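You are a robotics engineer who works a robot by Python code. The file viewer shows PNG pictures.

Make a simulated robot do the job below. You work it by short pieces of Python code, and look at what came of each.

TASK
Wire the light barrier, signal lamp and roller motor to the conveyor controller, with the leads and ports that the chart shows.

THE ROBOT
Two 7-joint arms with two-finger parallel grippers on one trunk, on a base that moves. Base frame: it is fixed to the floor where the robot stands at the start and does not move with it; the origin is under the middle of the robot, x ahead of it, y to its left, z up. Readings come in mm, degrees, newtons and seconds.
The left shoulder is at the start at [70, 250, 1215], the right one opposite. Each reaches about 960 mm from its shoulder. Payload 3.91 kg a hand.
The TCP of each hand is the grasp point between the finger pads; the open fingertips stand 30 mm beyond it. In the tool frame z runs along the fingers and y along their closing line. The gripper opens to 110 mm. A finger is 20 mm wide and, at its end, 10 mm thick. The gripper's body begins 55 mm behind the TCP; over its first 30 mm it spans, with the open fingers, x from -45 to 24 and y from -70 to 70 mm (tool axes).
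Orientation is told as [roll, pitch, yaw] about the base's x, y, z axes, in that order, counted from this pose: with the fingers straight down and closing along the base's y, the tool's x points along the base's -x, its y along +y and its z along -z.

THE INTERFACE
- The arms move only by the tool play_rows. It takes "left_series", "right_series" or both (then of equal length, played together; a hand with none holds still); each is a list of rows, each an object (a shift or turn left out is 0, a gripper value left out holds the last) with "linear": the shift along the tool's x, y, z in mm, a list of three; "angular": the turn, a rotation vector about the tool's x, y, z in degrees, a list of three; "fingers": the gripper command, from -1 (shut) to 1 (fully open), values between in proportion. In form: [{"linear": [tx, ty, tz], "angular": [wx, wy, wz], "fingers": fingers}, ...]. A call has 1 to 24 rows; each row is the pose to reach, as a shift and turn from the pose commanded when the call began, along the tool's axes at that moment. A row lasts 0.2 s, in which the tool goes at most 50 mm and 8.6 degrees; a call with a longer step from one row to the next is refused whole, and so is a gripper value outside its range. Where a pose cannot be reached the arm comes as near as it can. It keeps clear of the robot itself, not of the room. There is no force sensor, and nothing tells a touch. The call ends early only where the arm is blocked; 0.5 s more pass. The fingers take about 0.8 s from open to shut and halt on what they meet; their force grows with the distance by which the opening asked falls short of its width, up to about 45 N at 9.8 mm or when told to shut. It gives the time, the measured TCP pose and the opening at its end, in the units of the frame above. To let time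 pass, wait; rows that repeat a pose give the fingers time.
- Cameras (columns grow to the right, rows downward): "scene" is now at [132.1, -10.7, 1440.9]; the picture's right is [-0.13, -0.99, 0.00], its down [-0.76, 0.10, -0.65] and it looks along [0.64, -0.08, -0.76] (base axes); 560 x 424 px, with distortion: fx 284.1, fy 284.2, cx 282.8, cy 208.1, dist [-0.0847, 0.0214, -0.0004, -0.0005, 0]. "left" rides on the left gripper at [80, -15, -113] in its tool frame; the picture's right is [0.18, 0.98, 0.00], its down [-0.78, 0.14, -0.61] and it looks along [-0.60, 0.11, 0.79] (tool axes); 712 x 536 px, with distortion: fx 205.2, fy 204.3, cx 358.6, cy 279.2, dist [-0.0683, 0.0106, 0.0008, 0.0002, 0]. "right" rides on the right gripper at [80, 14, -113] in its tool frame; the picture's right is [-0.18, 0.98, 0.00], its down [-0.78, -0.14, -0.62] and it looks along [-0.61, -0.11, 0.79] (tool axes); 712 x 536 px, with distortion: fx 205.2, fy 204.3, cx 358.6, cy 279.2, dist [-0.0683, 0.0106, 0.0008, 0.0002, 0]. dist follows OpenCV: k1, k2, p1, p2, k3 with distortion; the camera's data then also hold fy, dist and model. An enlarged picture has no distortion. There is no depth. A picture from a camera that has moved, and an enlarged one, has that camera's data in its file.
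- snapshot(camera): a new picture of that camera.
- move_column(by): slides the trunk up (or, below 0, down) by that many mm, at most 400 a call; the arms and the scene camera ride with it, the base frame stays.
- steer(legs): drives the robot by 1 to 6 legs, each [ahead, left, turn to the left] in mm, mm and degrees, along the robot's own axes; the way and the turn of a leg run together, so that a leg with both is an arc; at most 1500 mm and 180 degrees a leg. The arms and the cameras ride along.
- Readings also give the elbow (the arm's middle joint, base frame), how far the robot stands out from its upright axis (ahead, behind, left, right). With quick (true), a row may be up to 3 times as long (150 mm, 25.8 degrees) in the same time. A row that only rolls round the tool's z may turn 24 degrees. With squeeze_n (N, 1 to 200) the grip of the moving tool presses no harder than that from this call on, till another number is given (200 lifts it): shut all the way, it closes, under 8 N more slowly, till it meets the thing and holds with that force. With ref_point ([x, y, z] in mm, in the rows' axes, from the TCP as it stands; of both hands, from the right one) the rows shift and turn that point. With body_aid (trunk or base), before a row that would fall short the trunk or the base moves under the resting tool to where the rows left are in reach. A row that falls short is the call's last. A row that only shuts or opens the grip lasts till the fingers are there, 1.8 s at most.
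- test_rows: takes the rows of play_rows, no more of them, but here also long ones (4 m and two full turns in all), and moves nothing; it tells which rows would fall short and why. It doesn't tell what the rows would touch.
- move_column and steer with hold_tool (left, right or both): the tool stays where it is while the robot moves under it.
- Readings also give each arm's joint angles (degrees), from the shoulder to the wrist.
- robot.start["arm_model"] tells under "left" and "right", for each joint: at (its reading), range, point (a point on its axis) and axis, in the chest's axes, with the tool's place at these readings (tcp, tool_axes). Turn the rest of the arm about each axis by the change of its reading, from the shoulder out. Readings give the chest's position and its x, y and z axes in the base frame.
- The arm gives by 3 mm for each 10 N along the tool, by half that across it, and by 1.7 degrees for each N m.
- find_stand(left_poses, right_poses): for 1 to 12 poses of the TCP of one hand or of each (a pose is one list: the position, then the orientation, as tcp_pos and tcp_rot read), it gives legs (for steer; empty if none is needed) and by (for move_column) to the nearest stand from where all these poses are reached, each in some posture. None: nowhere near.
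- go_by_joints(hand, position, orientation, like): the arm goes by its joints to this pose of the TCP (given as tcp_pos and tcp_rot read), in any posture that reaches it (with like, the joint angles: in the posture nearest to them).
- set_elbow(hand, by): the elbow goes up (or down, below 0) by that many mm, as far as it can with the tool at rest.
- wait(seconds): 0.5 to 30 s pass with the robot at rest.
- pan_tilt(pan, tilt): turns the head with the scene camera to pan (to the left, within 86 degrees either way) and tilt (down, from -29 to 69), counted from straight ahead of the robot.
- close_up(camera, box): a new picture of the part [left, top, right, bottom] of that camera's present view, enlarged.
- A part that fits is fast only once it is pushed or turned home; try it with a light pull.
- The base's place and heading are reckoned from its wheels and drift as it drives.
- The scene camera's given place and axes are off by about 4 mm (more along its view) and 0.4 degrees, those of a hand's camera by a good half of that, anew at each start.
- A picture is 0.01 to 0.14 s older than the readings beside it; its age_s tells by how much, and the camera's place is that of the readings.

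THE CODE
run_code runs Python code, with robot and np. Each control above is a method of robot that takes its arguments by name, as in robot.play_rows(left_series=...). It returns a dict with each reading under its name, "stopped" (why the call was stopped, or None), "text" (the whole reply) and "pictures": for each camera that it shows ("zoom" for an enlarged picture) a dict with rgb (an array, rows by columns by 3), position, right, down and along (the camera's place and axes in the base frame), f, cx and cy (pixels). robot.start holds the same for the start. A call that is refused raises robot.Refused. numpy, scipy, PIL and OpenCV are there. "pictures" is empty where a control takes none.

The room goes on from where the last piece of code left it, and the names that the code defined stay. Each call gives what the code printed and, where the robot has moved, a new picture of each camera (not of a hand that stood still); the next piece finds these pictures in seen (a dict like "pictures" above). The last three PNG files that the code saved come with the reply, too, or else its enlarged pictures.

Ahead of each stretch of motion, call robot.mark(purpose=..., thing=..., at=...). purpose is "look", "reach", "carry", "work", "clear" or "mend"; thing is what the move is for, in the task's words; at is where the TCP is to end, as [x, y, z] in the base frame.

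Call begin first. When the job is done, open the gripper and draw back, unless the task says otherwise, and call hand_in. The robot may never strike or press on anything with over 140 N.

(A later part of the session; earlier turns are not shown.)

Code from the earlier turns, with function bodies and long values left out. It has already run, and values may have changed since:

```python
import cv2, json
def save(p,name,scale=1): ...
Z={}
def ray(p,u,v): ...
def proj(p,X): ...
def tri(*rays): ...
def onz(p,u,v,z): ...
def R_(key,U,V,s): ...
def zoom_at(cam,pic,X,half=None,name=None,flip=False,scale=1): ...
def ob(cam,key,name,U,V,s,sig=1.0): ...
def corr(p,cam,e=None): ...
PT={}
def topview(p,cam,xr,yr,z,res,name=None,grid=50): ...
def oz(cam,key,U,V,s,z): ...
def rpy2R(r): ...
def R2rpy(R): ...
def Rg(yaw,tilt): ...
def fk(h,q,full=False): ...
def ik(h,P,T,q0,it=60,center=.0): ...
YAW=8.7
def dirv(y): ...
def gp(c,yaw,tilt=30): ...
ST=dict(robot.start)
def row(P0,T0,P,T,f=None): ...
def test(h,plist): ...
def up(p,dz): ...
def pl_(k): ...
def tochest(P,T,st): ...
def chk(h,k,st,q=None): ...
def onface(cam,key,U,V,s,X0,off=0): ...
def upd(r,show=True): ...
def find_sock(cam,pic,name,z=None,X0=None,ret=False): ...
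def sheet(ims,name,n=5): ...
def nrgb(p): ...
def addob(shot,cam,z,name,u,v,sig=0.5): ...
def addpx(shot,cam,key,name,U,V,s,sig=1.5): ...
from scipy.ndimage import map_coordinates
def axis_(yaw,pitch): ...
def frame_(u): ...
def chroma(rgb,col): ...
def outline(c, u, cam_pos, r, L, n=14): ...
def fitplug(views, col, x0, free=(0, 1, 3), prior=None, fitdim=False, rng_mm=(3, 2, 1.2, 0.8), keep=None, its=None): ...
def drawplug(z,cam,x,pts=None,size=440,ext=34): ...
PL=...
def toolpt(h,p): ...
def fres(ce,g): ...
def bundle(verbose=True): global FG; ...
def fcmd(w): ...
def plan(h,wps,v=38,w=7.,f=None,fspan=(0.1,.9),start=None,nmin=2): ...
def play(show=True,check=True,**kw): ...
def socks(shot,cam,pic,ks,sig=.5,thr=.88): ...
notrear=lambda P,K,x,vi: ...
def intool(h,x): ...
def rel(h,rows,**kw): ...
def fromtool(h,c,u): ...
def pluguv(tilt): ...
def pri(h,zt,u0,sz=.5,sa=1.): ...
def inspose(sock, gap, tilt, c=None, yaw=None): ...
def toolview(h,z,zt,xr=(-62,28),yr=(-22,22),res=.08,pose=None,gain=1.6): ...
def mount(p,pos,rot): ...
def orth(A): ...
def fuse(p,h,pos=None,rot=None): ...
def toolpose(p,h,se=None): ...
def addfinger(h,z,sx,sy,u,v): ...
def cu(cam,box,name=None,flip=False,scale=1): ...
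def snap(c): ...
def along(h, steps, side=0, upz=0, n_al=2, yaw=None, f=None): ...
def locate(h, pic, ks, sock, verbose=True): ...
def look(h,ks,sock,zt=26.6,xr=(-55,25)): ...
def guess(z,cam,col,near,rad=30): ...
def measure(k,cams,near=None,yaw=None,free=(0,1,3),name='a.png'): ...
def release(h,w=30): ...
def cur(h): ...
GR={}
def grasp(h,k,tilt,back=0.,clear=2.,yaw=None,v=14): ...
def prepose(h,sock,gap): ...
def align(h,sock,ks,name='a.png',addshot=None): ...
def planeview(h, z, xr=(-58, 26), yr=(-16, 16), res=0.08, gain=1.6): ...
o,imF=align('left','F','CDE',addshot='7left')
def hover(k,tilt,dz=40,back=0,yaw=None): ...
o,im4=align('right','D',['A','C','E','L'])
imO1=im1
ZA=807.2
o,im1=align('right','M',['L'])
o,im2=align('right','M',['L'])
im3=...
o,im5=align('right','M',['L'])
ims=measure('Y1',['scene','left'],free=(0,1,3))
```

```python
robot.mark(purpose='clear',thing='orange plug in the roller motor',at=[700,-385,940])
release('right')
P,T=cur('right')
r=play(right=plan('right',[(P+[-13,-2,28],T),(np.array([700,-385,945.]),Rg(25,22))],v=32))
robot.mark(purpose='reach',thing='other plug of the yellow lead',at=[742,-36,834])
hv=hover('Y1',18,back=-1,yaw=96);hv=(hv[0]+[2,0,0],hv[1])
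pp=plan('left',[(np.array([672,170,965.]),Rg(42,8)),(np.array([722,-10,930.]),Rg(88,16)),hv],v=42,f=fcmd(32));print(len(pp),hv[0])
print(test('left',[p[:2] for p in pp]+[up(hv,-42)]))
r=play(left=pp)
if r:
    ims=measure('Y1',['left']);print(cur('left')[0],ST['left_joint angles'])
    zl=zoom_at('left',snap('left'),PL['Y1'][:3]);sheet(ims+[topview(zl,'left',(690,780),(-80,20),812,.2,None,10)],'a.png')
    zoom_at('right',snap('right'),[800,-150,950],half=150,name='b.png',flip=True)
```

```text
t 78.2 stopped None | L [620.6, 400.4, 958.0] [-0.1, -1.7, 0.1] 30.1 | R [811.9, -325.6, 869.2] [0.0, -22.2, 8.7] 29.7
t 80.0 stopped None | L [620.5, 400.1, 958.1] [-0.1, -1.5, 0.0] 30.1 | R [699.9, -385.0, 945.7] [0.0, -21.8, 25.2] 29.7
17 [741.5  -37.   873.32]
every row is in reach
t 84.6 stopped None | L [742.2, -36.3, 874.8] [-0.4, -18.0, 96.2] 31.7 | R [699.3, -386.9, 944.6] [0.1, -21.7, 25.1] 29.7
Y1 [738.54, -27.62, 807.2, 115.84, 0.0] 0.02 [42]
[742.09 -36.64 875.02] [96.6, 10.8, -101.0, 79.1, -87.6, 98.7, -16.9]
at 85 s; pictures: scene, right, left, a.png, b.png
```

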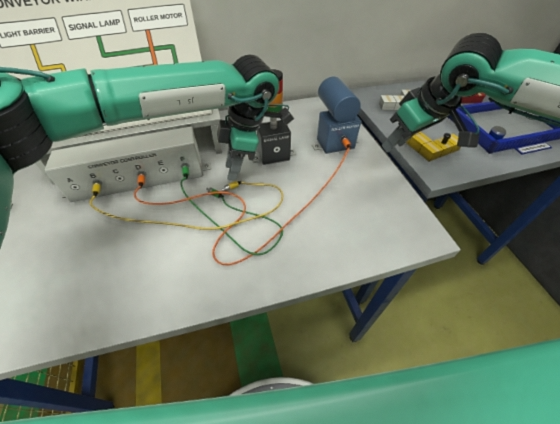

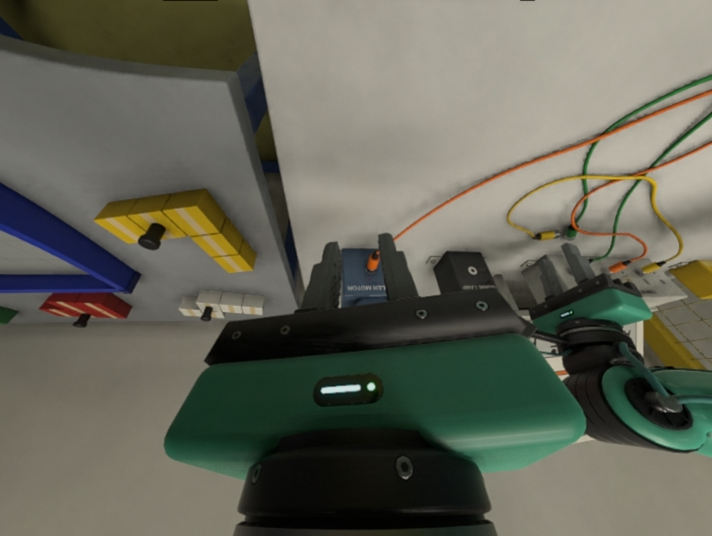

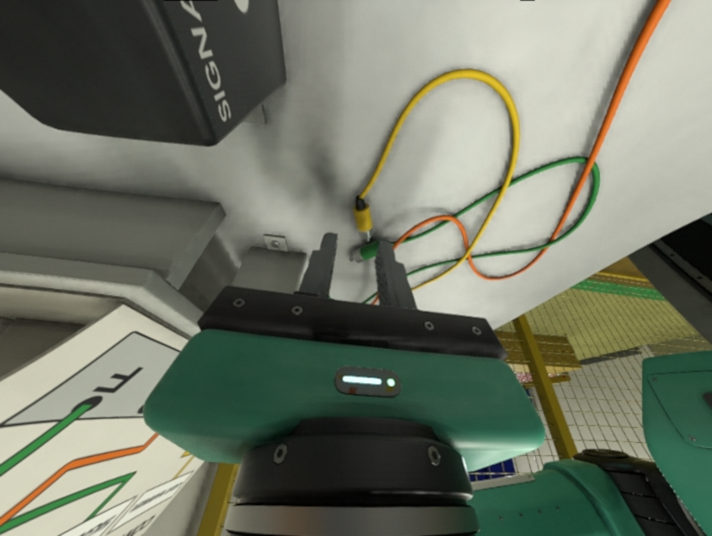

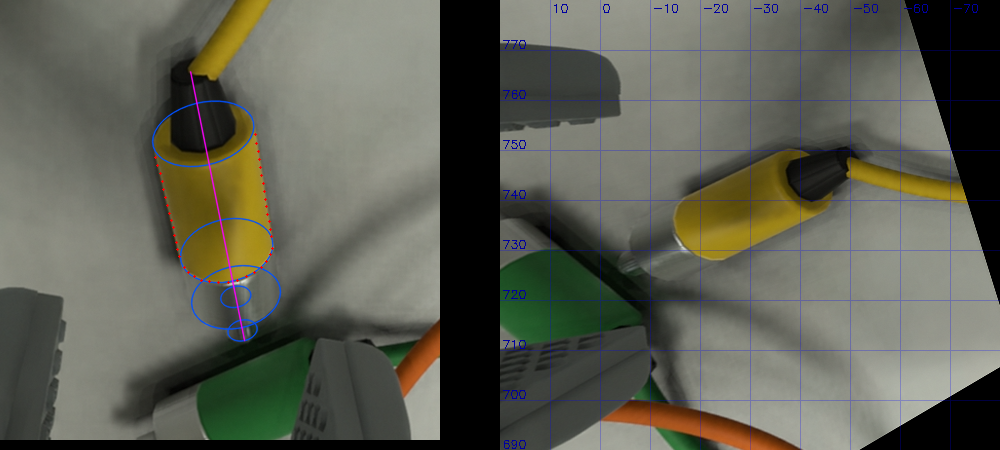

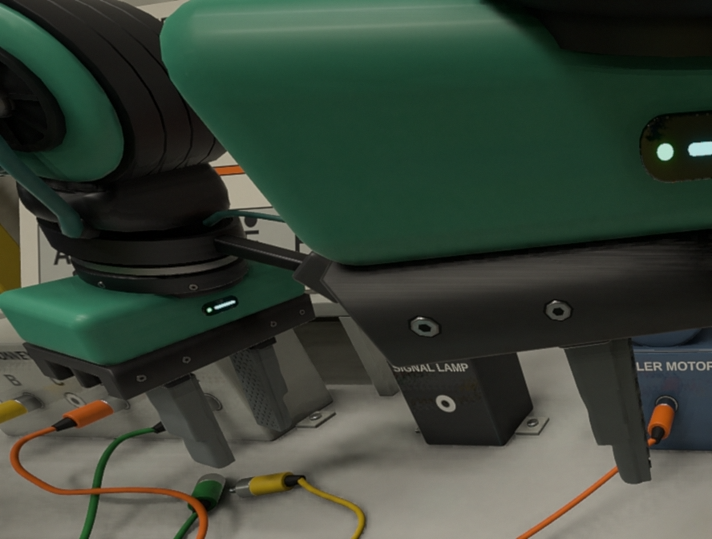

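```python
T=Rg(98,18);t=np.radians(18);zt=ZA-7.5+2.3+30*np.cos(t)+10*np.sin(t)
c=np.array([740.3,-28.3,ZA]);P=c-T[:,2]*(zt-ZA)/np.cos(t)
pp=plan('left',[(P,T)],v=14)
pp+=[(P+[1,0,0],T,fcmd(25)),(P+[2.2,0,0],T,fcmd(19)),(P+[2.5,0,0],T,fcmd(18))]
r=play(left=pp);print(P,cur('left')[0])
zl=zoom_at('left',snap('left'),toolpt('left',[-5,0,27]),name='b.png',scale=1.5)
save(topview(zl,'left',(715,770),(-60,10),ZA,.1,None,10),'a.png')
```

```text
t 87.0 stopped None | L [744.9, -37.1, 832.8] [0.1, -18.1, 97.7] 18.3 | R [699.3, -386.9, 944.6] [0.1, -21.7, 25.1] 29.7
[741.49 -36.8  833.62] [744.35 -37.35 832.92]
at 87 s; pictures: scene, left, b.png, a.png
```

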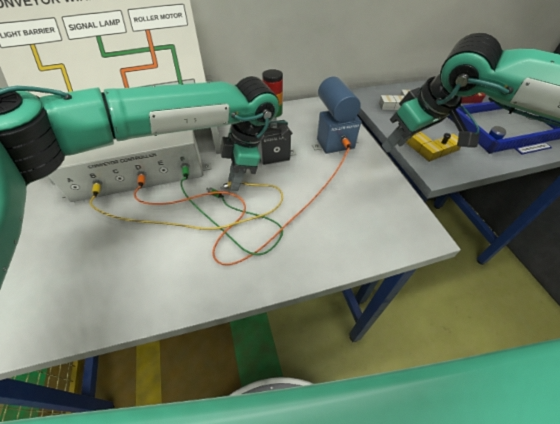

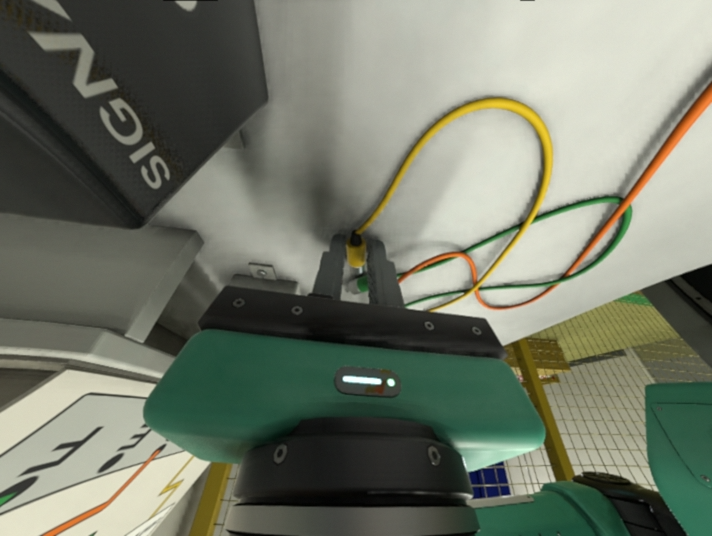

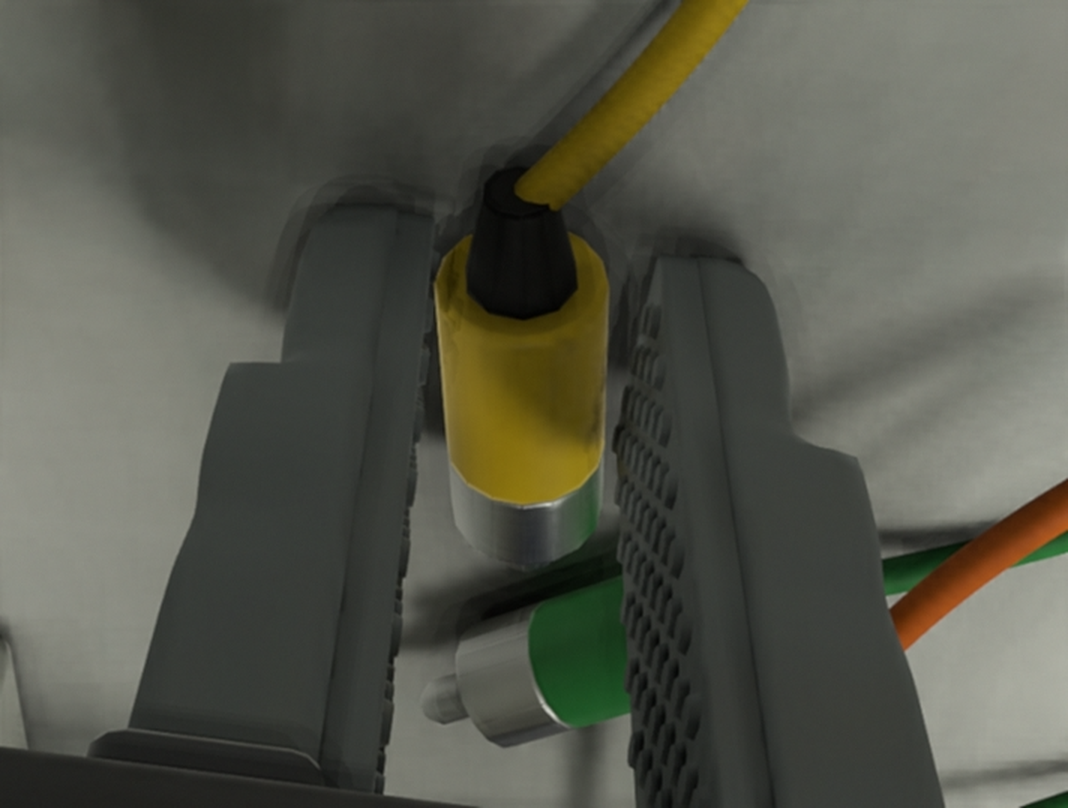

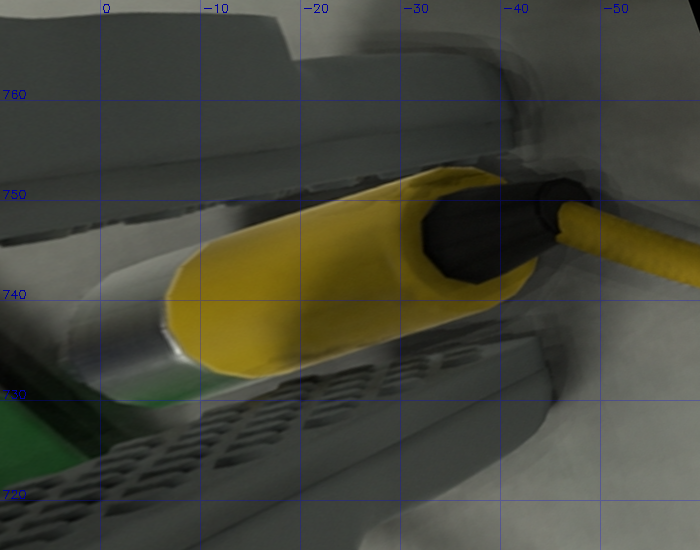

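```python
r=rel('left',[{'linear':[0,0,0],'fingers':-1}])
P,T=cur('left');tl=-R2rpy(T)[1];print(P,tl)
zl=zoom_at('left',snap('left'),toolpt('left',[-8,0,27]))
c=np.array([743,-26.5,ZA]);cc=T.T@(c-P);GR['left']=dict(k='Y1',c=np.array([cc[0],0,cc[2]]),tilt=tl);print(cc)
sheet([planeview('left',zl),imO1,imF],'a.png')
```

```text
t 87.6 stopped None | L [745.1, -36.9, 832.8] [0.1, -18.1, 97.6] 13.5 | R [699.3, -386.9, 944.6] [0.1, -21.7, 25.1] 29.7
[744.59 -37.16 832.92] 18.110972237161516
[-2.25  0.12 27.79]
at 88 s; pictures: scene, left, a.png
```

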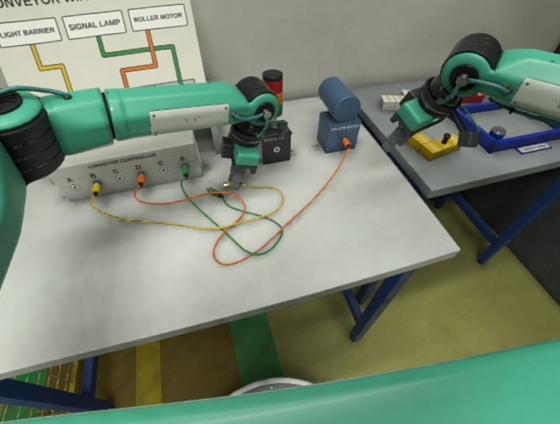

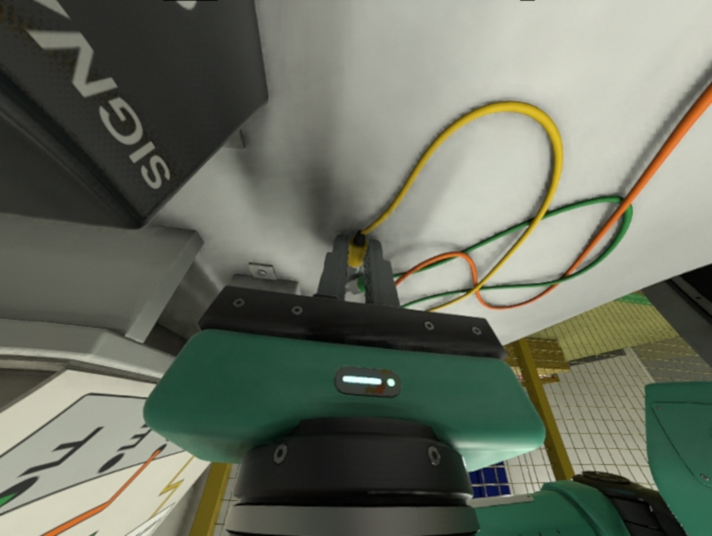

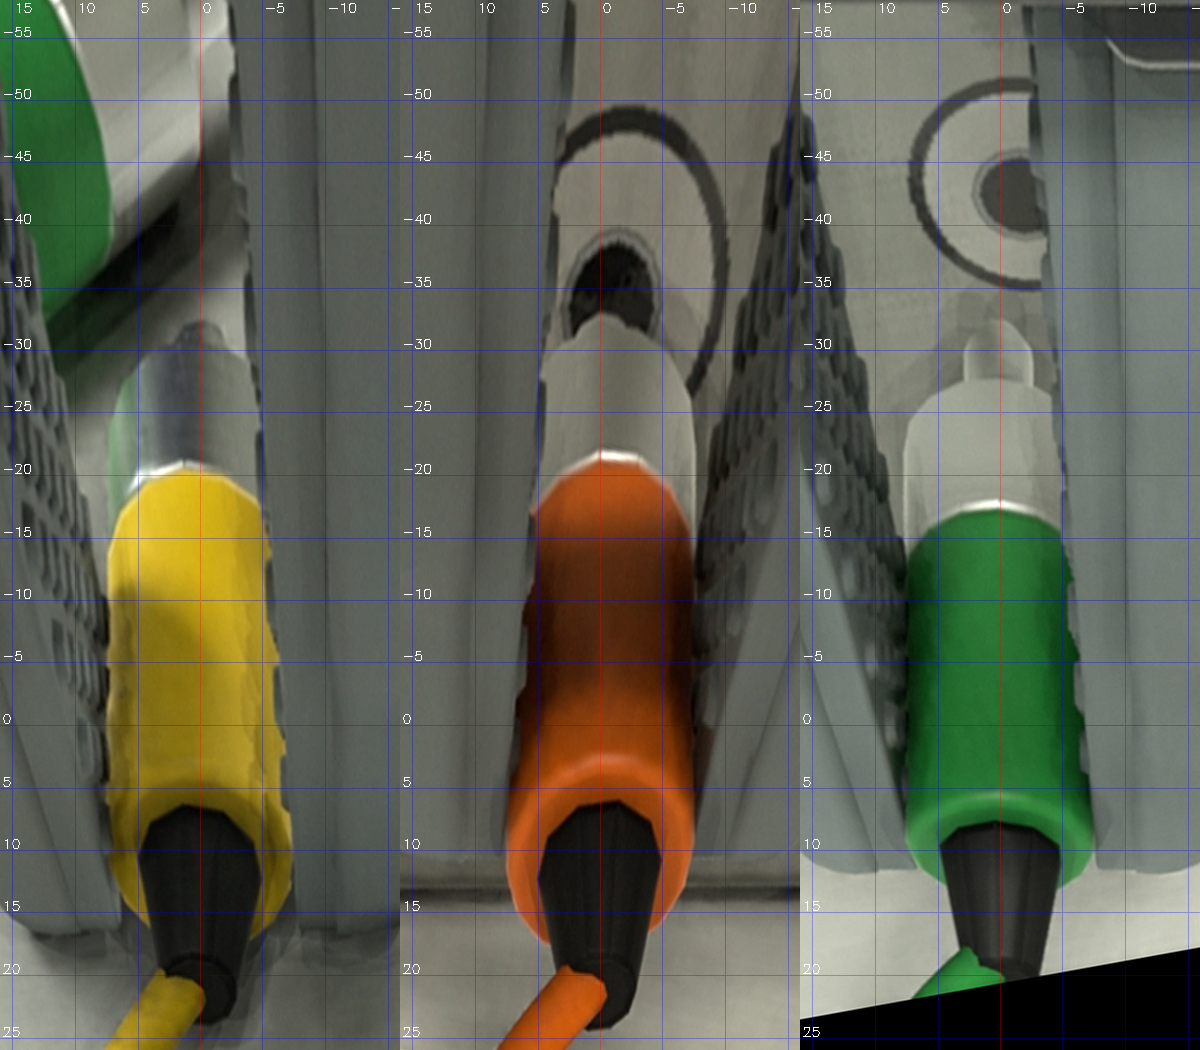

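```python
robot.mark(purpose='carry',thing='other plug of the yellow lead to the light barrier',at=[676,555,871])
pre=prepose('left','LB',12);P,T=cur('left')
wps=[(P+[-8,-2,38],Rg(96,tl)),(np.array([672,0,975.]),Rg(82,tl)),(np.array([606,150,1015.]),Rg(55,tl)),(np.array([585,400,965.]),Rg(22,tl)),(pre[0]-dirv(YAW)*30+[0,-6,10],Rg(YAW+1,tl)),pre]
pp=plan('left',wps,v=38);print(len(pp),pre[0])
r=play(left=pp)
if r:
    print(ST['left_joint angles'],ST['left_elbow'])
    o,imL=align('left','LB',['A','C','E'],addshot='13left')
```

```text
24 [653.31 551.22 870.66]
t 93.5 stopped None | L [649.4, 549.4, 869.8] [-0.2, -18.1, 9.3] 13.4 | R [700.5, -385.4, 944.6] [0.1, -21.7, 25.1] 29.7
[101.8, 88.0, -103.7, 97.1, -95.5, 70.7, -160.8] [219.7, 581.1, 1065.8]
13left A [0.78, 0.68] 0.92 3.48 True
code14:22: RuntimeWarning: invalid value encountered in scalar divide
  w=np.clip(((wh-gr)/(wh-dk+1e-6)-.25)/.5,0,1)*(rr<5.5);ca,cb=(w*A).sum()/w.sum(),(w*B).sum()/w.sum()
numpy/_core/fromnumeric.py:3860: RuntimeWarning: Mean of empty slice.
  return _methods._mean(a, axis=axis, dtype=dtype,
numpy/_core/_methods.py:144: RuntimeWarning: invalid value encountered in divide
  ret = ret.dtype.type(ret / rcount)
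C fail cannot convert float NaN to integer
E fail -257 is not a number from 0 to 712
used ['A'] tool [650.09 549.74 870.4 ] [ -0.25 -18.12   9.26] LB in tool [-46.34   0.55  42.04]
gap, left, up [15.23  0.67  0.17] plug pitch 0.009905084526058882
at 94 s; pictures: scene, left, a.png
```

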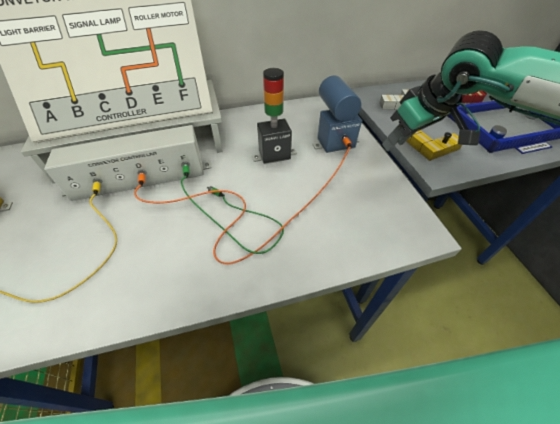

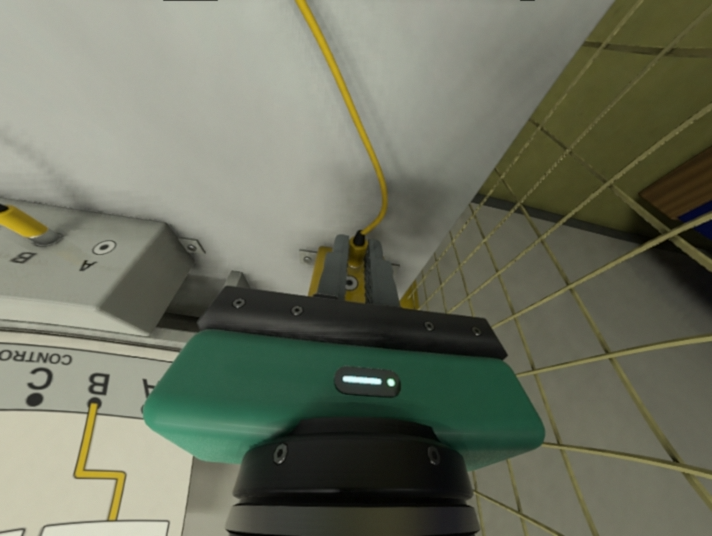

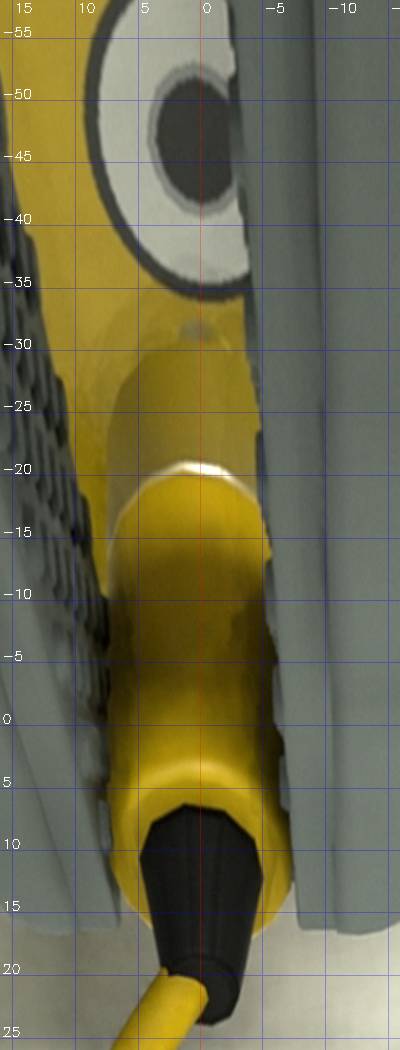

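```python
import warnings;warnings.filterwarnings('ignore')
robot.mark(purpose='work',thing='push the yellow plug into the light barrier',at=[676,555,871])
r=rel('left',along('left',[3.5,7.5,10.5],.1,0))
o,im1=align('left','LB',['A']);sheet([imL,im1],'a.png')
```

```text
t 94.5 stopped None | L [663.2, 552.1, 869.6] [-0.3, -18.0, 9.2] 13.4 | R [700.6, -385.4, 944.3] [0.1, -21.7, 25.1] 29.7
used ['A'] tool [662.14 551.4  868.84] [ -0.25 -17.92   9.13] LB in tool [-35.4    0.93  36.64]
gap, left, up [3.16 0.96 1.88] plug pitch -0.19483562095304946
at 95 s; pictures: scene, left, a.png
```

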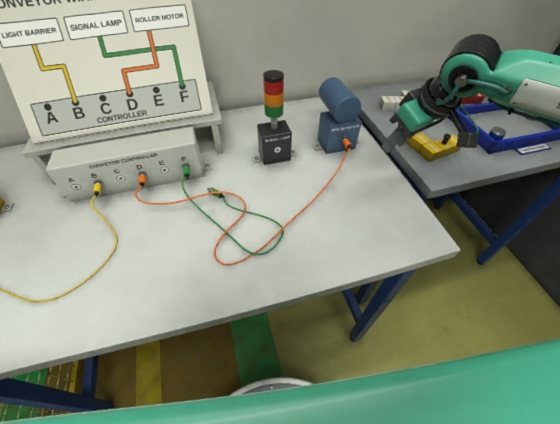

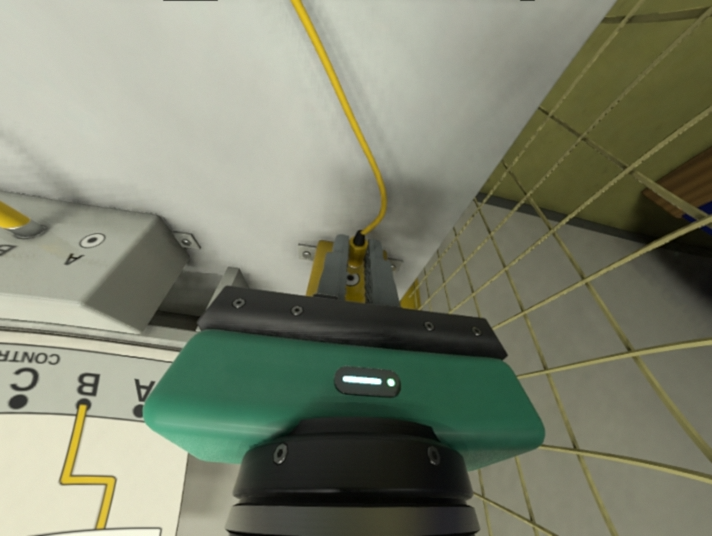

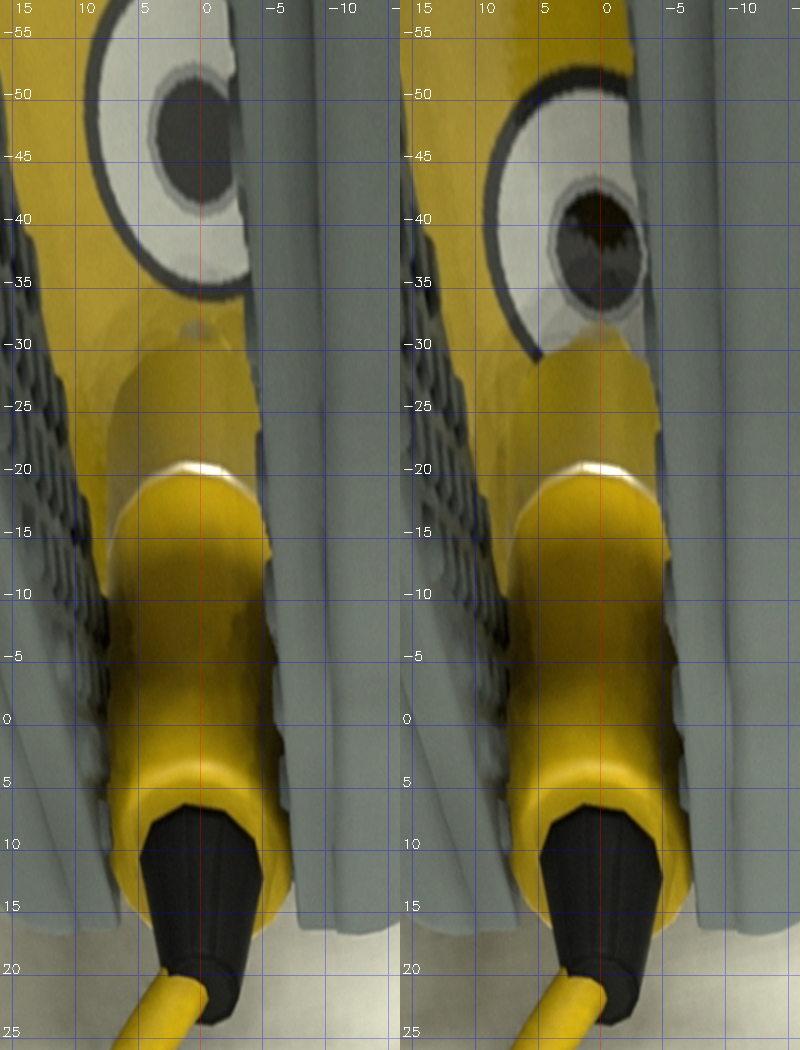

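```python
r=rel('left',along('left',[.6,2.2,5,7.6],-.1,1.6,n_al=1))
o,im2=align('left','LB',['A'])
if o[0]<-2.8:
    push=10.2+o[0]+3.6
    r=rel('left',along('left',list(np.array([.25,.5,.7,.85,.95,1])*push)))
    o,im3=align('left','LB',['A']);sheet([im1,im2,im3,im4],'a.png');print(push)
else: sheet([im1,im2],'a.png')
```

```text
t 95.6 stopped None | L [668.5, 552.0, 871.2] [-0.2, -18.0, 9.1] 13.4 | R [700.5, -385.2, 944.7] [0.0, -21.7, 25.1] 29.7
used ['A'] tool [668.32 552.34 871.  ] [ -0.22 -17.89   9.15] LB in tool [-28.8    0.95  36.76]
gap, left, up [-3.08  0.93 -0.26] plug pitch -0.22495088797489704
t 96.9 stopped None | L [675.0, 553.9, 870.9] [-0.2, -17.3, 9.2] 13.4 | R [700.4, -385.3, 944.6] [0.1, -21.7, 25.2] 29.7
used ['A'] tool [675.16 553.84 871.07] [ -0.29 -17.37   9.26] LB in tool [-22.44   0.53  34.48]
gap, left, up [-9.84  0.44  0.04] plug pitch -0.7386070551639218
10.718344365233461
at 97 s; pictures: scene, left, a.png
```

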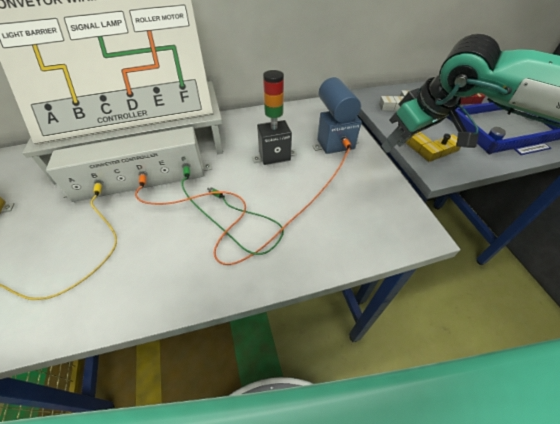

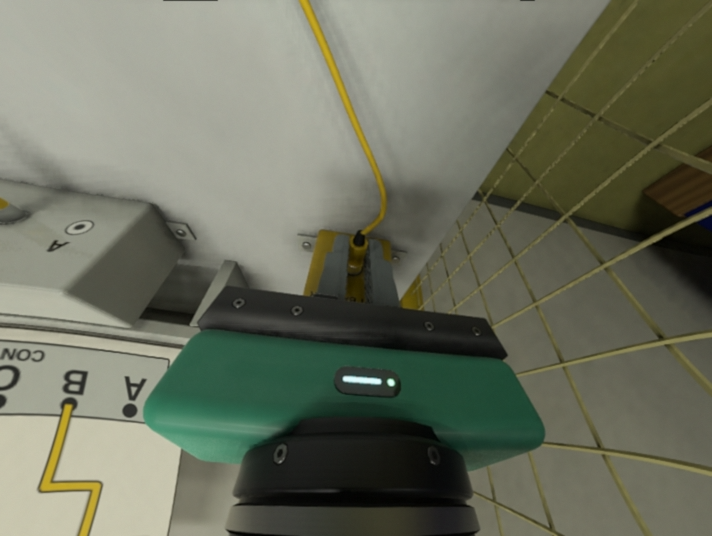

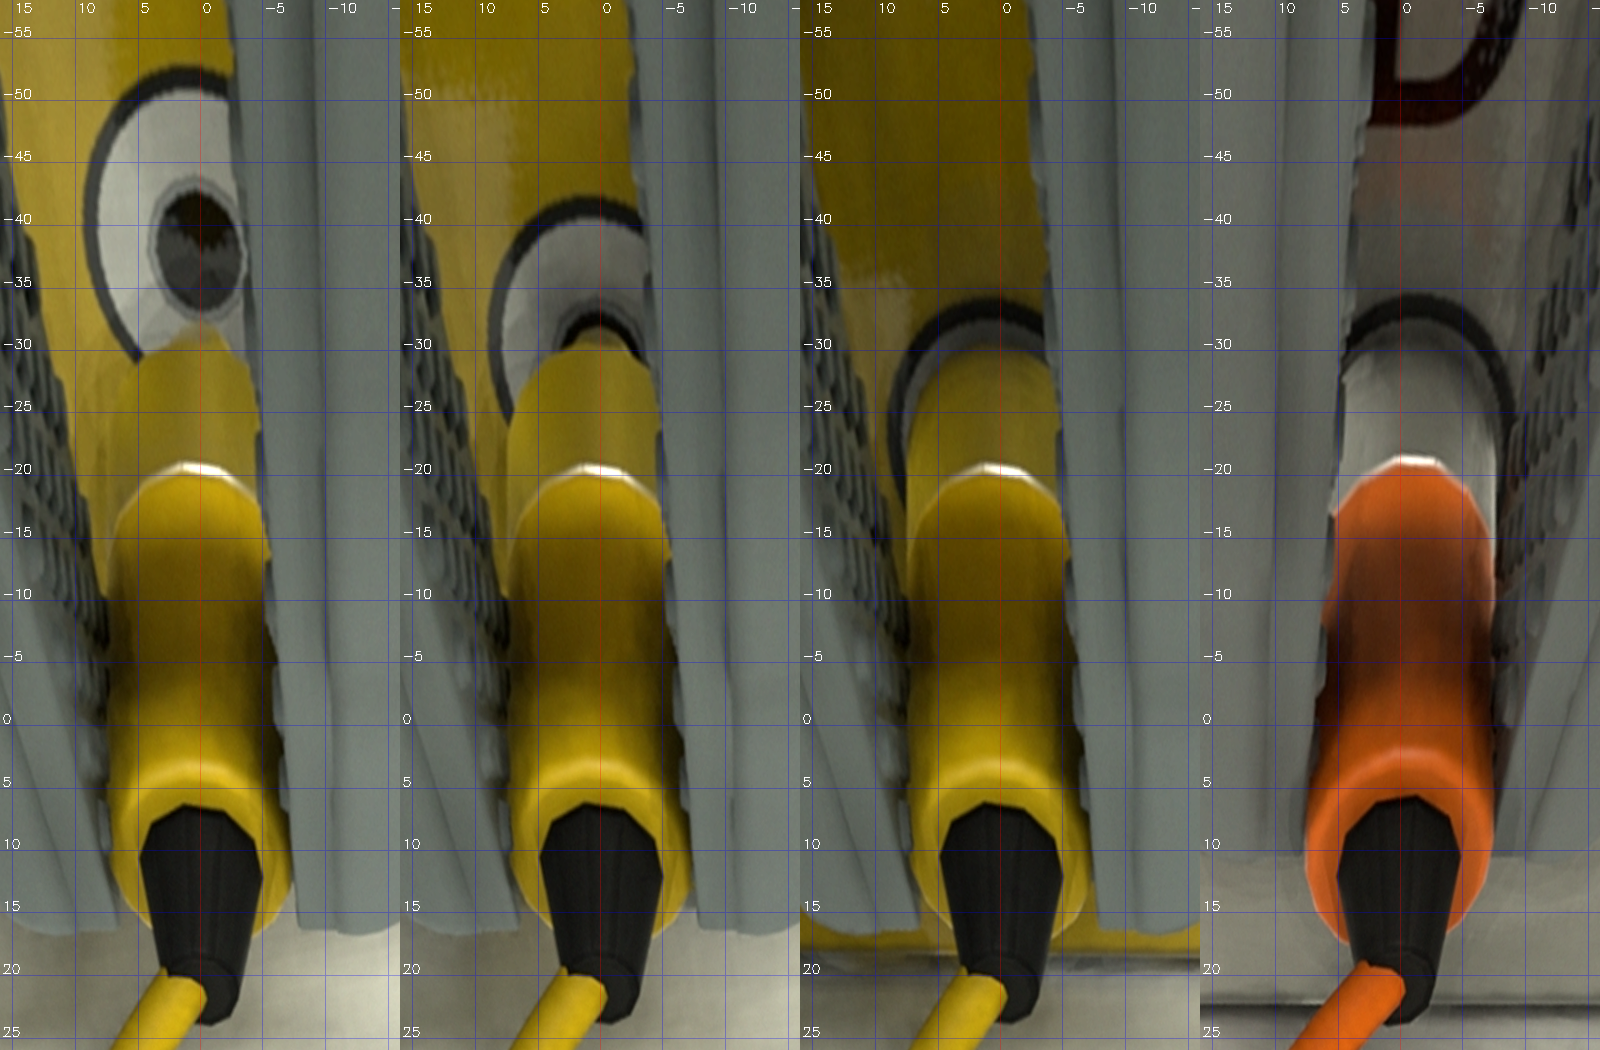

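```python
robot.mark(purpose='work',thing='light pull on the yellow plug in the light barrier',at=[675,554,871])
r=rel('left',along('left',[-2.2,-4.4,-6.2,-7.1]))
o,im6=align('left','LB',['A']);sheet([im3,im6],'a.png')
zl=zoom_at('left',snap('left'),PT['LB'],name='b.png',flip=True,scale=1.5)
zr=zoom_at('right',snap('right'),PT['LB']+[-20,0,40],name='c.png',flip=True,scale=1.5)
```

```text
t 97.8 stopped None | L [675.1, 554.8, 870.5] [-0.1, -18.5, 9.0] 13.4 | R [702.0, -385.1, 944.4] [0.1, -21.7, 25.1] 29.7
used ['A'] tool [674.83 554.5  870.73] [ -0.14 -18.48   9.03] LB in tool [-22.08  -0.13  34.66]
gap, left, up [-10.12  -0.19  -0.42] plug pitch 0.36711242358880036
Traceback (most recent call last):
  File "code63", line 6, in <module>
    zr=zoom_at('right',snap('right'),PT['LB']+[-20,0,40],name='c.png',flip=True,scale=1.5)
  File "code5", line 7, in zoom_at
    return cu(cam,box,name,flip,scale)
  File "code32", line 21, in cu
    def cu(cam,box,name=None,flip=False,scale=1): return fuse(_cu(cam,box,name,flip,scale),cam)
                                                              ~~~^^^^^^^^^^^^^^^^^^^^^^^^^
  File "code2", line 3, in cu
    r=robot.close_up(camera=cam,box=[int(round(b)) for b in box]); z=r['pictures']['zoom']
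Refused: 721 is not a number from 0 to 712
at 98 s; pictures: scene, a.png, b.png
```

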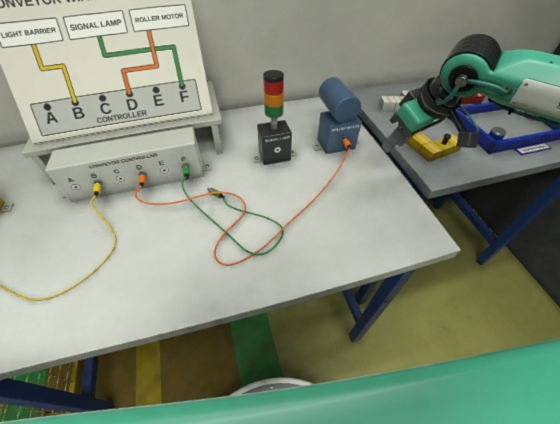

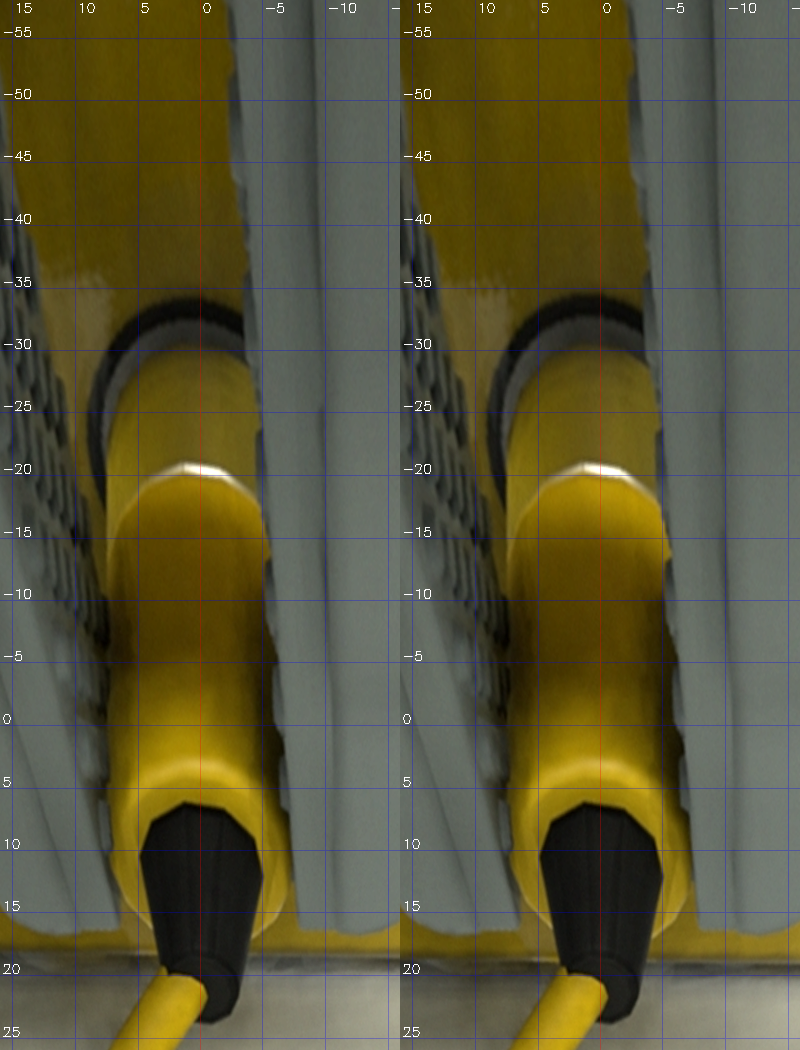

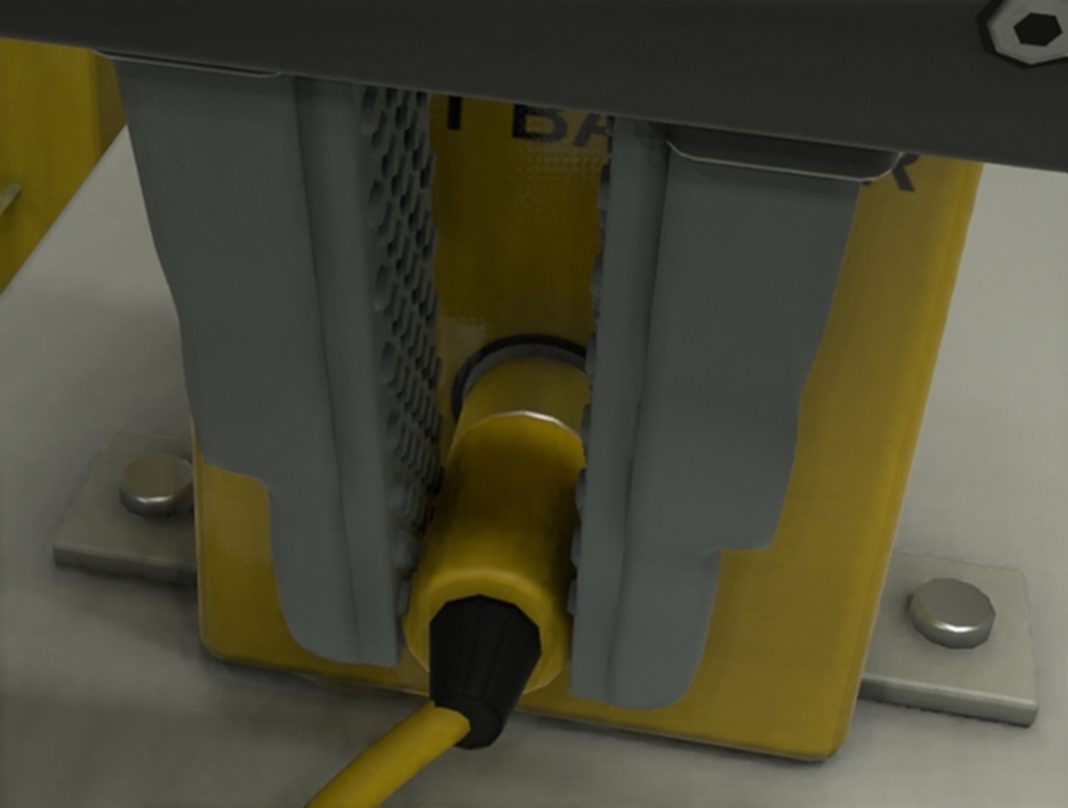

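```python
robot.mark(purpose='clear',thing='yellow plug in the light barrier',at=[640,420,1000])
release('left',34)
P,T=cur('left')
r=play(left=plan('left',[(P+[-14,-2,28],T),(np.array([640,420,1000.]),Rg(YAW,5))],v=34))
def seated(cam,sock,col,pic=None,free=(0,1,2),size=440):
    pic=pic or snap(cam);c=PT[sock]-dirv(YAW)*20.9;z=zoom_at(cam,pic,PT[sock]-dirv(YAW)*12)
    x=np.array([*c,YAW,0,7.4,21.8]);return z,drawplug(z,cam,x,size=size,ext=30)
pl=snap('left');sheet([seated('left',k,c,pl,size=600)[1] for k,c in[('LB','y'),('B','y'),('D','o')]],'a.png')
zoom_at('left',pl,PT['LB'],name='b.png',flip=True,scale=1.5)
```

```text
t 98.6 stopped None | L [672.0, 553.0, 869.9] [0.1, -18.0, 9.0] 34.5 | R [701.6, -385.1, 944.5] [0.1, -21.7, 25.1] 29.7
t 100.9 stopped None | L [640.8, 420.3, 1000.6] [-0.1, -5.4, 8.4] 34.5 | R [700.2, -385.8, 945.0] [0.1, -21.7, 25.1] 29.7
at 101 s; pictures: scene, left, a.png, b.png
```

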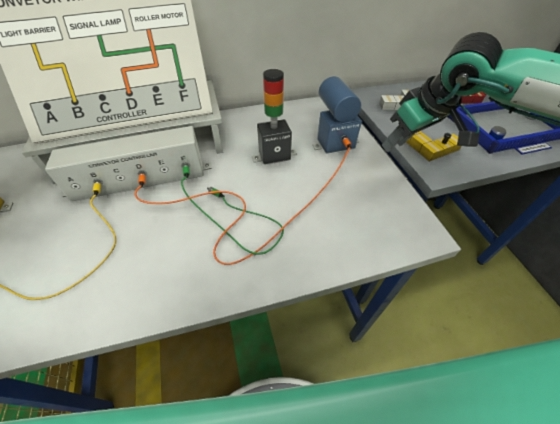

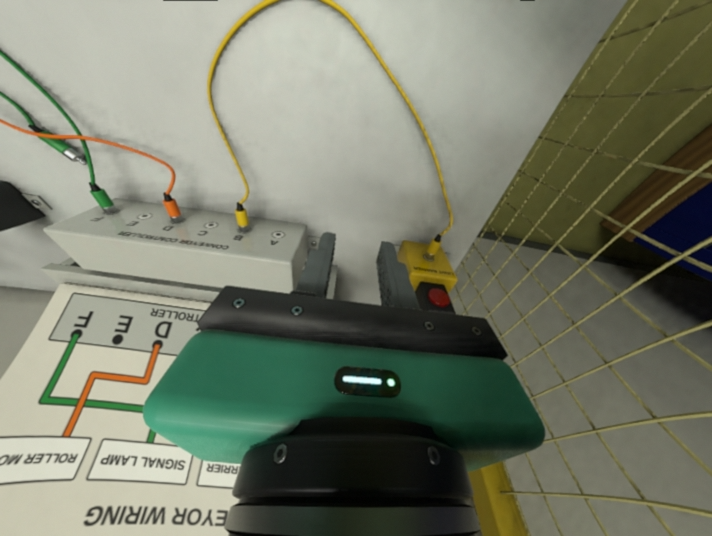

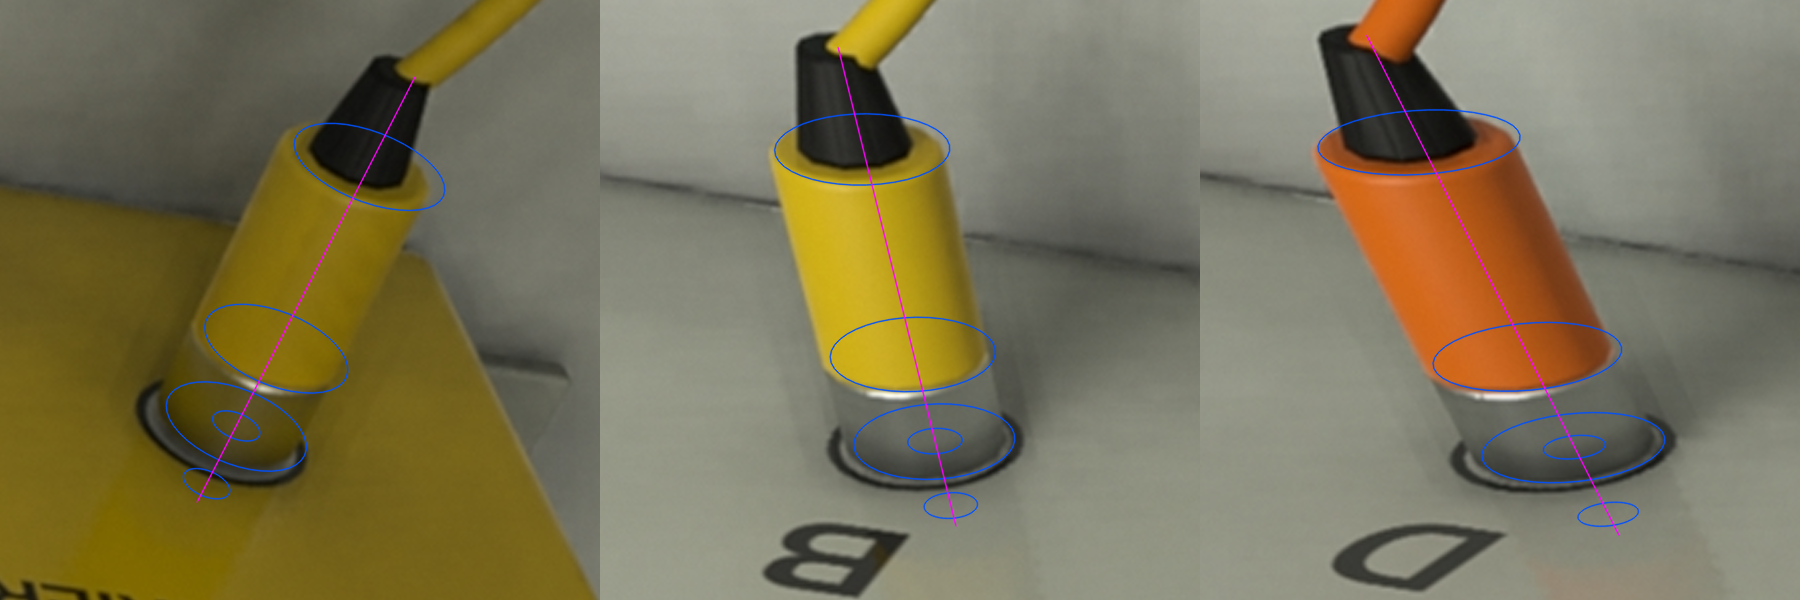

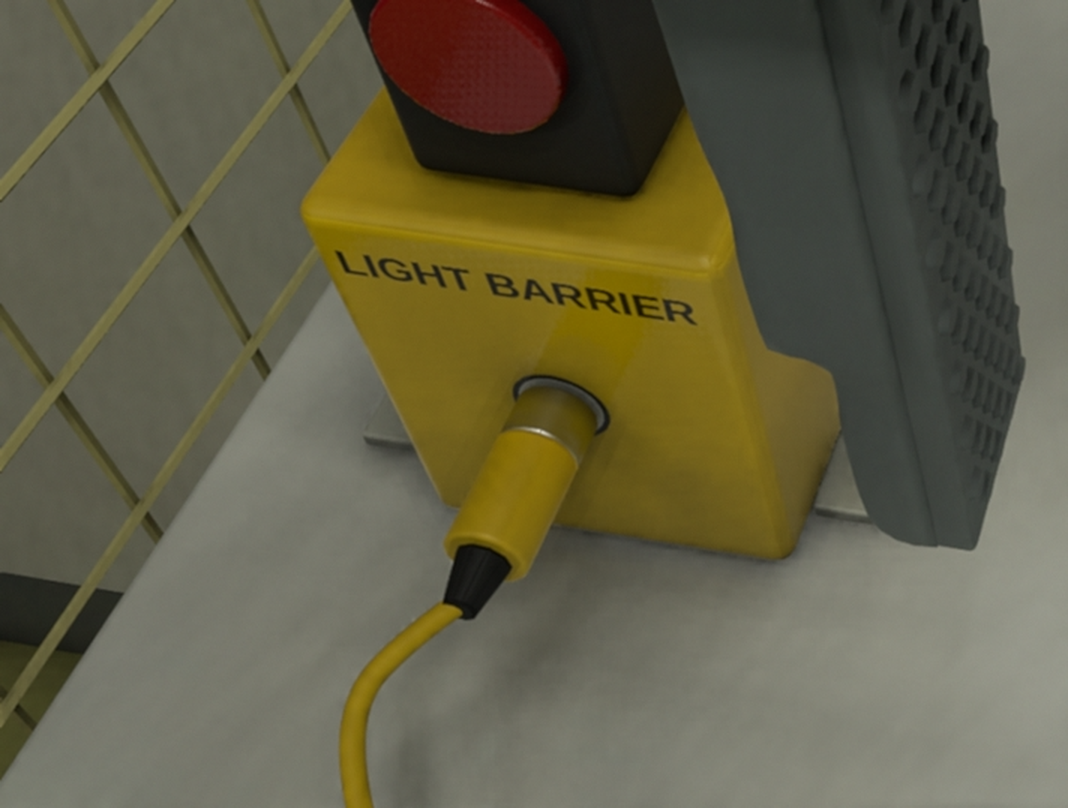

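```python
def ringfit(z,cam,sock):
    q=corr(z,cam);gr=cv2.GaussianBlur(cv2.cvtColor(z['rgb'],cv2.COLOR_RGB2GRAY).astype(np.float32),(0,0),.6)
    a=dirv(YAW+90);b=np.array([0,0,1.]);X0=PT[sock];w=q['position']-X0;wa=np.arctan2(w@b,w@a)
    th=wa+np.radians(np.linspace(-80,80,60));best=None
    def sample(da,db,r): 
        uv=proj(q,X0+(da+r*np.cos(th))[:,None]*a+(db+r*np.sin(th))[:,None]*b);return map_coordinates(gr,[uv[:,1],uv[:,0]],order=1)
    def score(da,db): return np.mean(np.clip(sample(da,db,7.9)-sample(da,db,8.7),-15,15))+np.mean(np.clip(sample(da,db,9.6)-sample(da,db,8.7),-15,15))
    c=(0,0)
    for st,n in[(.3,9),(.08,5)]:
        c=max([(c[0]+i*st,c[1]+j*st) for i in range(-n,n+1) for j in range(-n,n+1)],key=lambda v:score(*v))
    return X0+c[0]*a+c[1]*b
def depth(cam,sock,col,pic):
    z=zoom_at(cam,pic,PT[sock]-dirv(YAW)*12);X=ringfit(z,cam,sock);c=X-dirv(YAW)*20.9
    x,im,e,n=fitplug([(cam,z)],col,[*c,YAW,0],free=(0,1,3,4),keep=notrear,rng_mm=(1.5,1,.7),prior=lambda y:[y[4]/.3])
    d=x[:3]-c;q=corr(z,cam);w=q['position']-X
    im=im[0];print(cam,sock,'ring shift',X-PT[sock],'out by %.2f side %.2f yaw %.1f pitch %.1f'%(-d@dirv(YAW),d@dirv(YAW+90),x[3],x[4]),'view: back/up %.2f side/up %.2f'%(-w@dirv(YAW)/w[2],w@dirv(YAW+90)/w[2]),round(e,2),n);return im
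sp=snap('scene');pr_=snap('right')
ims=[depth('left',k,c,pl) for k,c in[('LB','y'),('B','y'),('D','o'),('F','g')]]+[depth('scene',k,c,sp) for k,c in[('B','y'),('D','o'),('F','g'),('M','o')]]
sheet(ims,'a.png',4)
```

```text
left LB ring shift [ 0.28 -1.86  1.04] out by 0.95 side 0.03 yaw 9.4 pitch -0.0 view: back/up 0.67 side/up -0.53 0.05 [22]
left B ring shift [ 0.12 -0.81  0.3 ] out by 0.13 side 0.21 yaw 8.3 pitch -0.0 view: back/up 0.67 side/up 0.56 0.07 [42]
left D ring shift [ 0.14 -0.89  0.46] out by 0.01 side 0.44 yaw 8.5 pitch -0.0 view: back/up 0.67 side/up 0.94 0.04 [42]
left F ring shift [ 0.15 -0.97  0.3 ] out by 0.12 side 0.06 yaw 8.8 pitch -0.0 view: back/up 0.67 side/up 1.32 0.11 [42]
scene B ring shift [0.   0.   0.14] out by 0.34 side -0.06 yaw 9.0 pitch -0.0 view: back/up 1.23 side/up -0.63 0.1 [42]
scene D ring shift [ 0.01 -0.08  0.06] out by -0.35 side 0.59 yaw 8.4 pitch -0.0 view: back/up 1.23 side/up -0.40 0.1 [42]
scene F ring shift [0. 0. 0.] out by -0.08 side 0.00 yaw 9.0 pitch -0.0 view: back/up 1.23 side/up -0.18 0.09 [42]
scene M ring shift [-0.07  0.45  0.46] out by 0.41 side 0.14 yaw 8.2 pitch 0.0 view: back/up 1.23 side/up 0.74 0.1 [42]
at 101 s; pictures: a.png
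```

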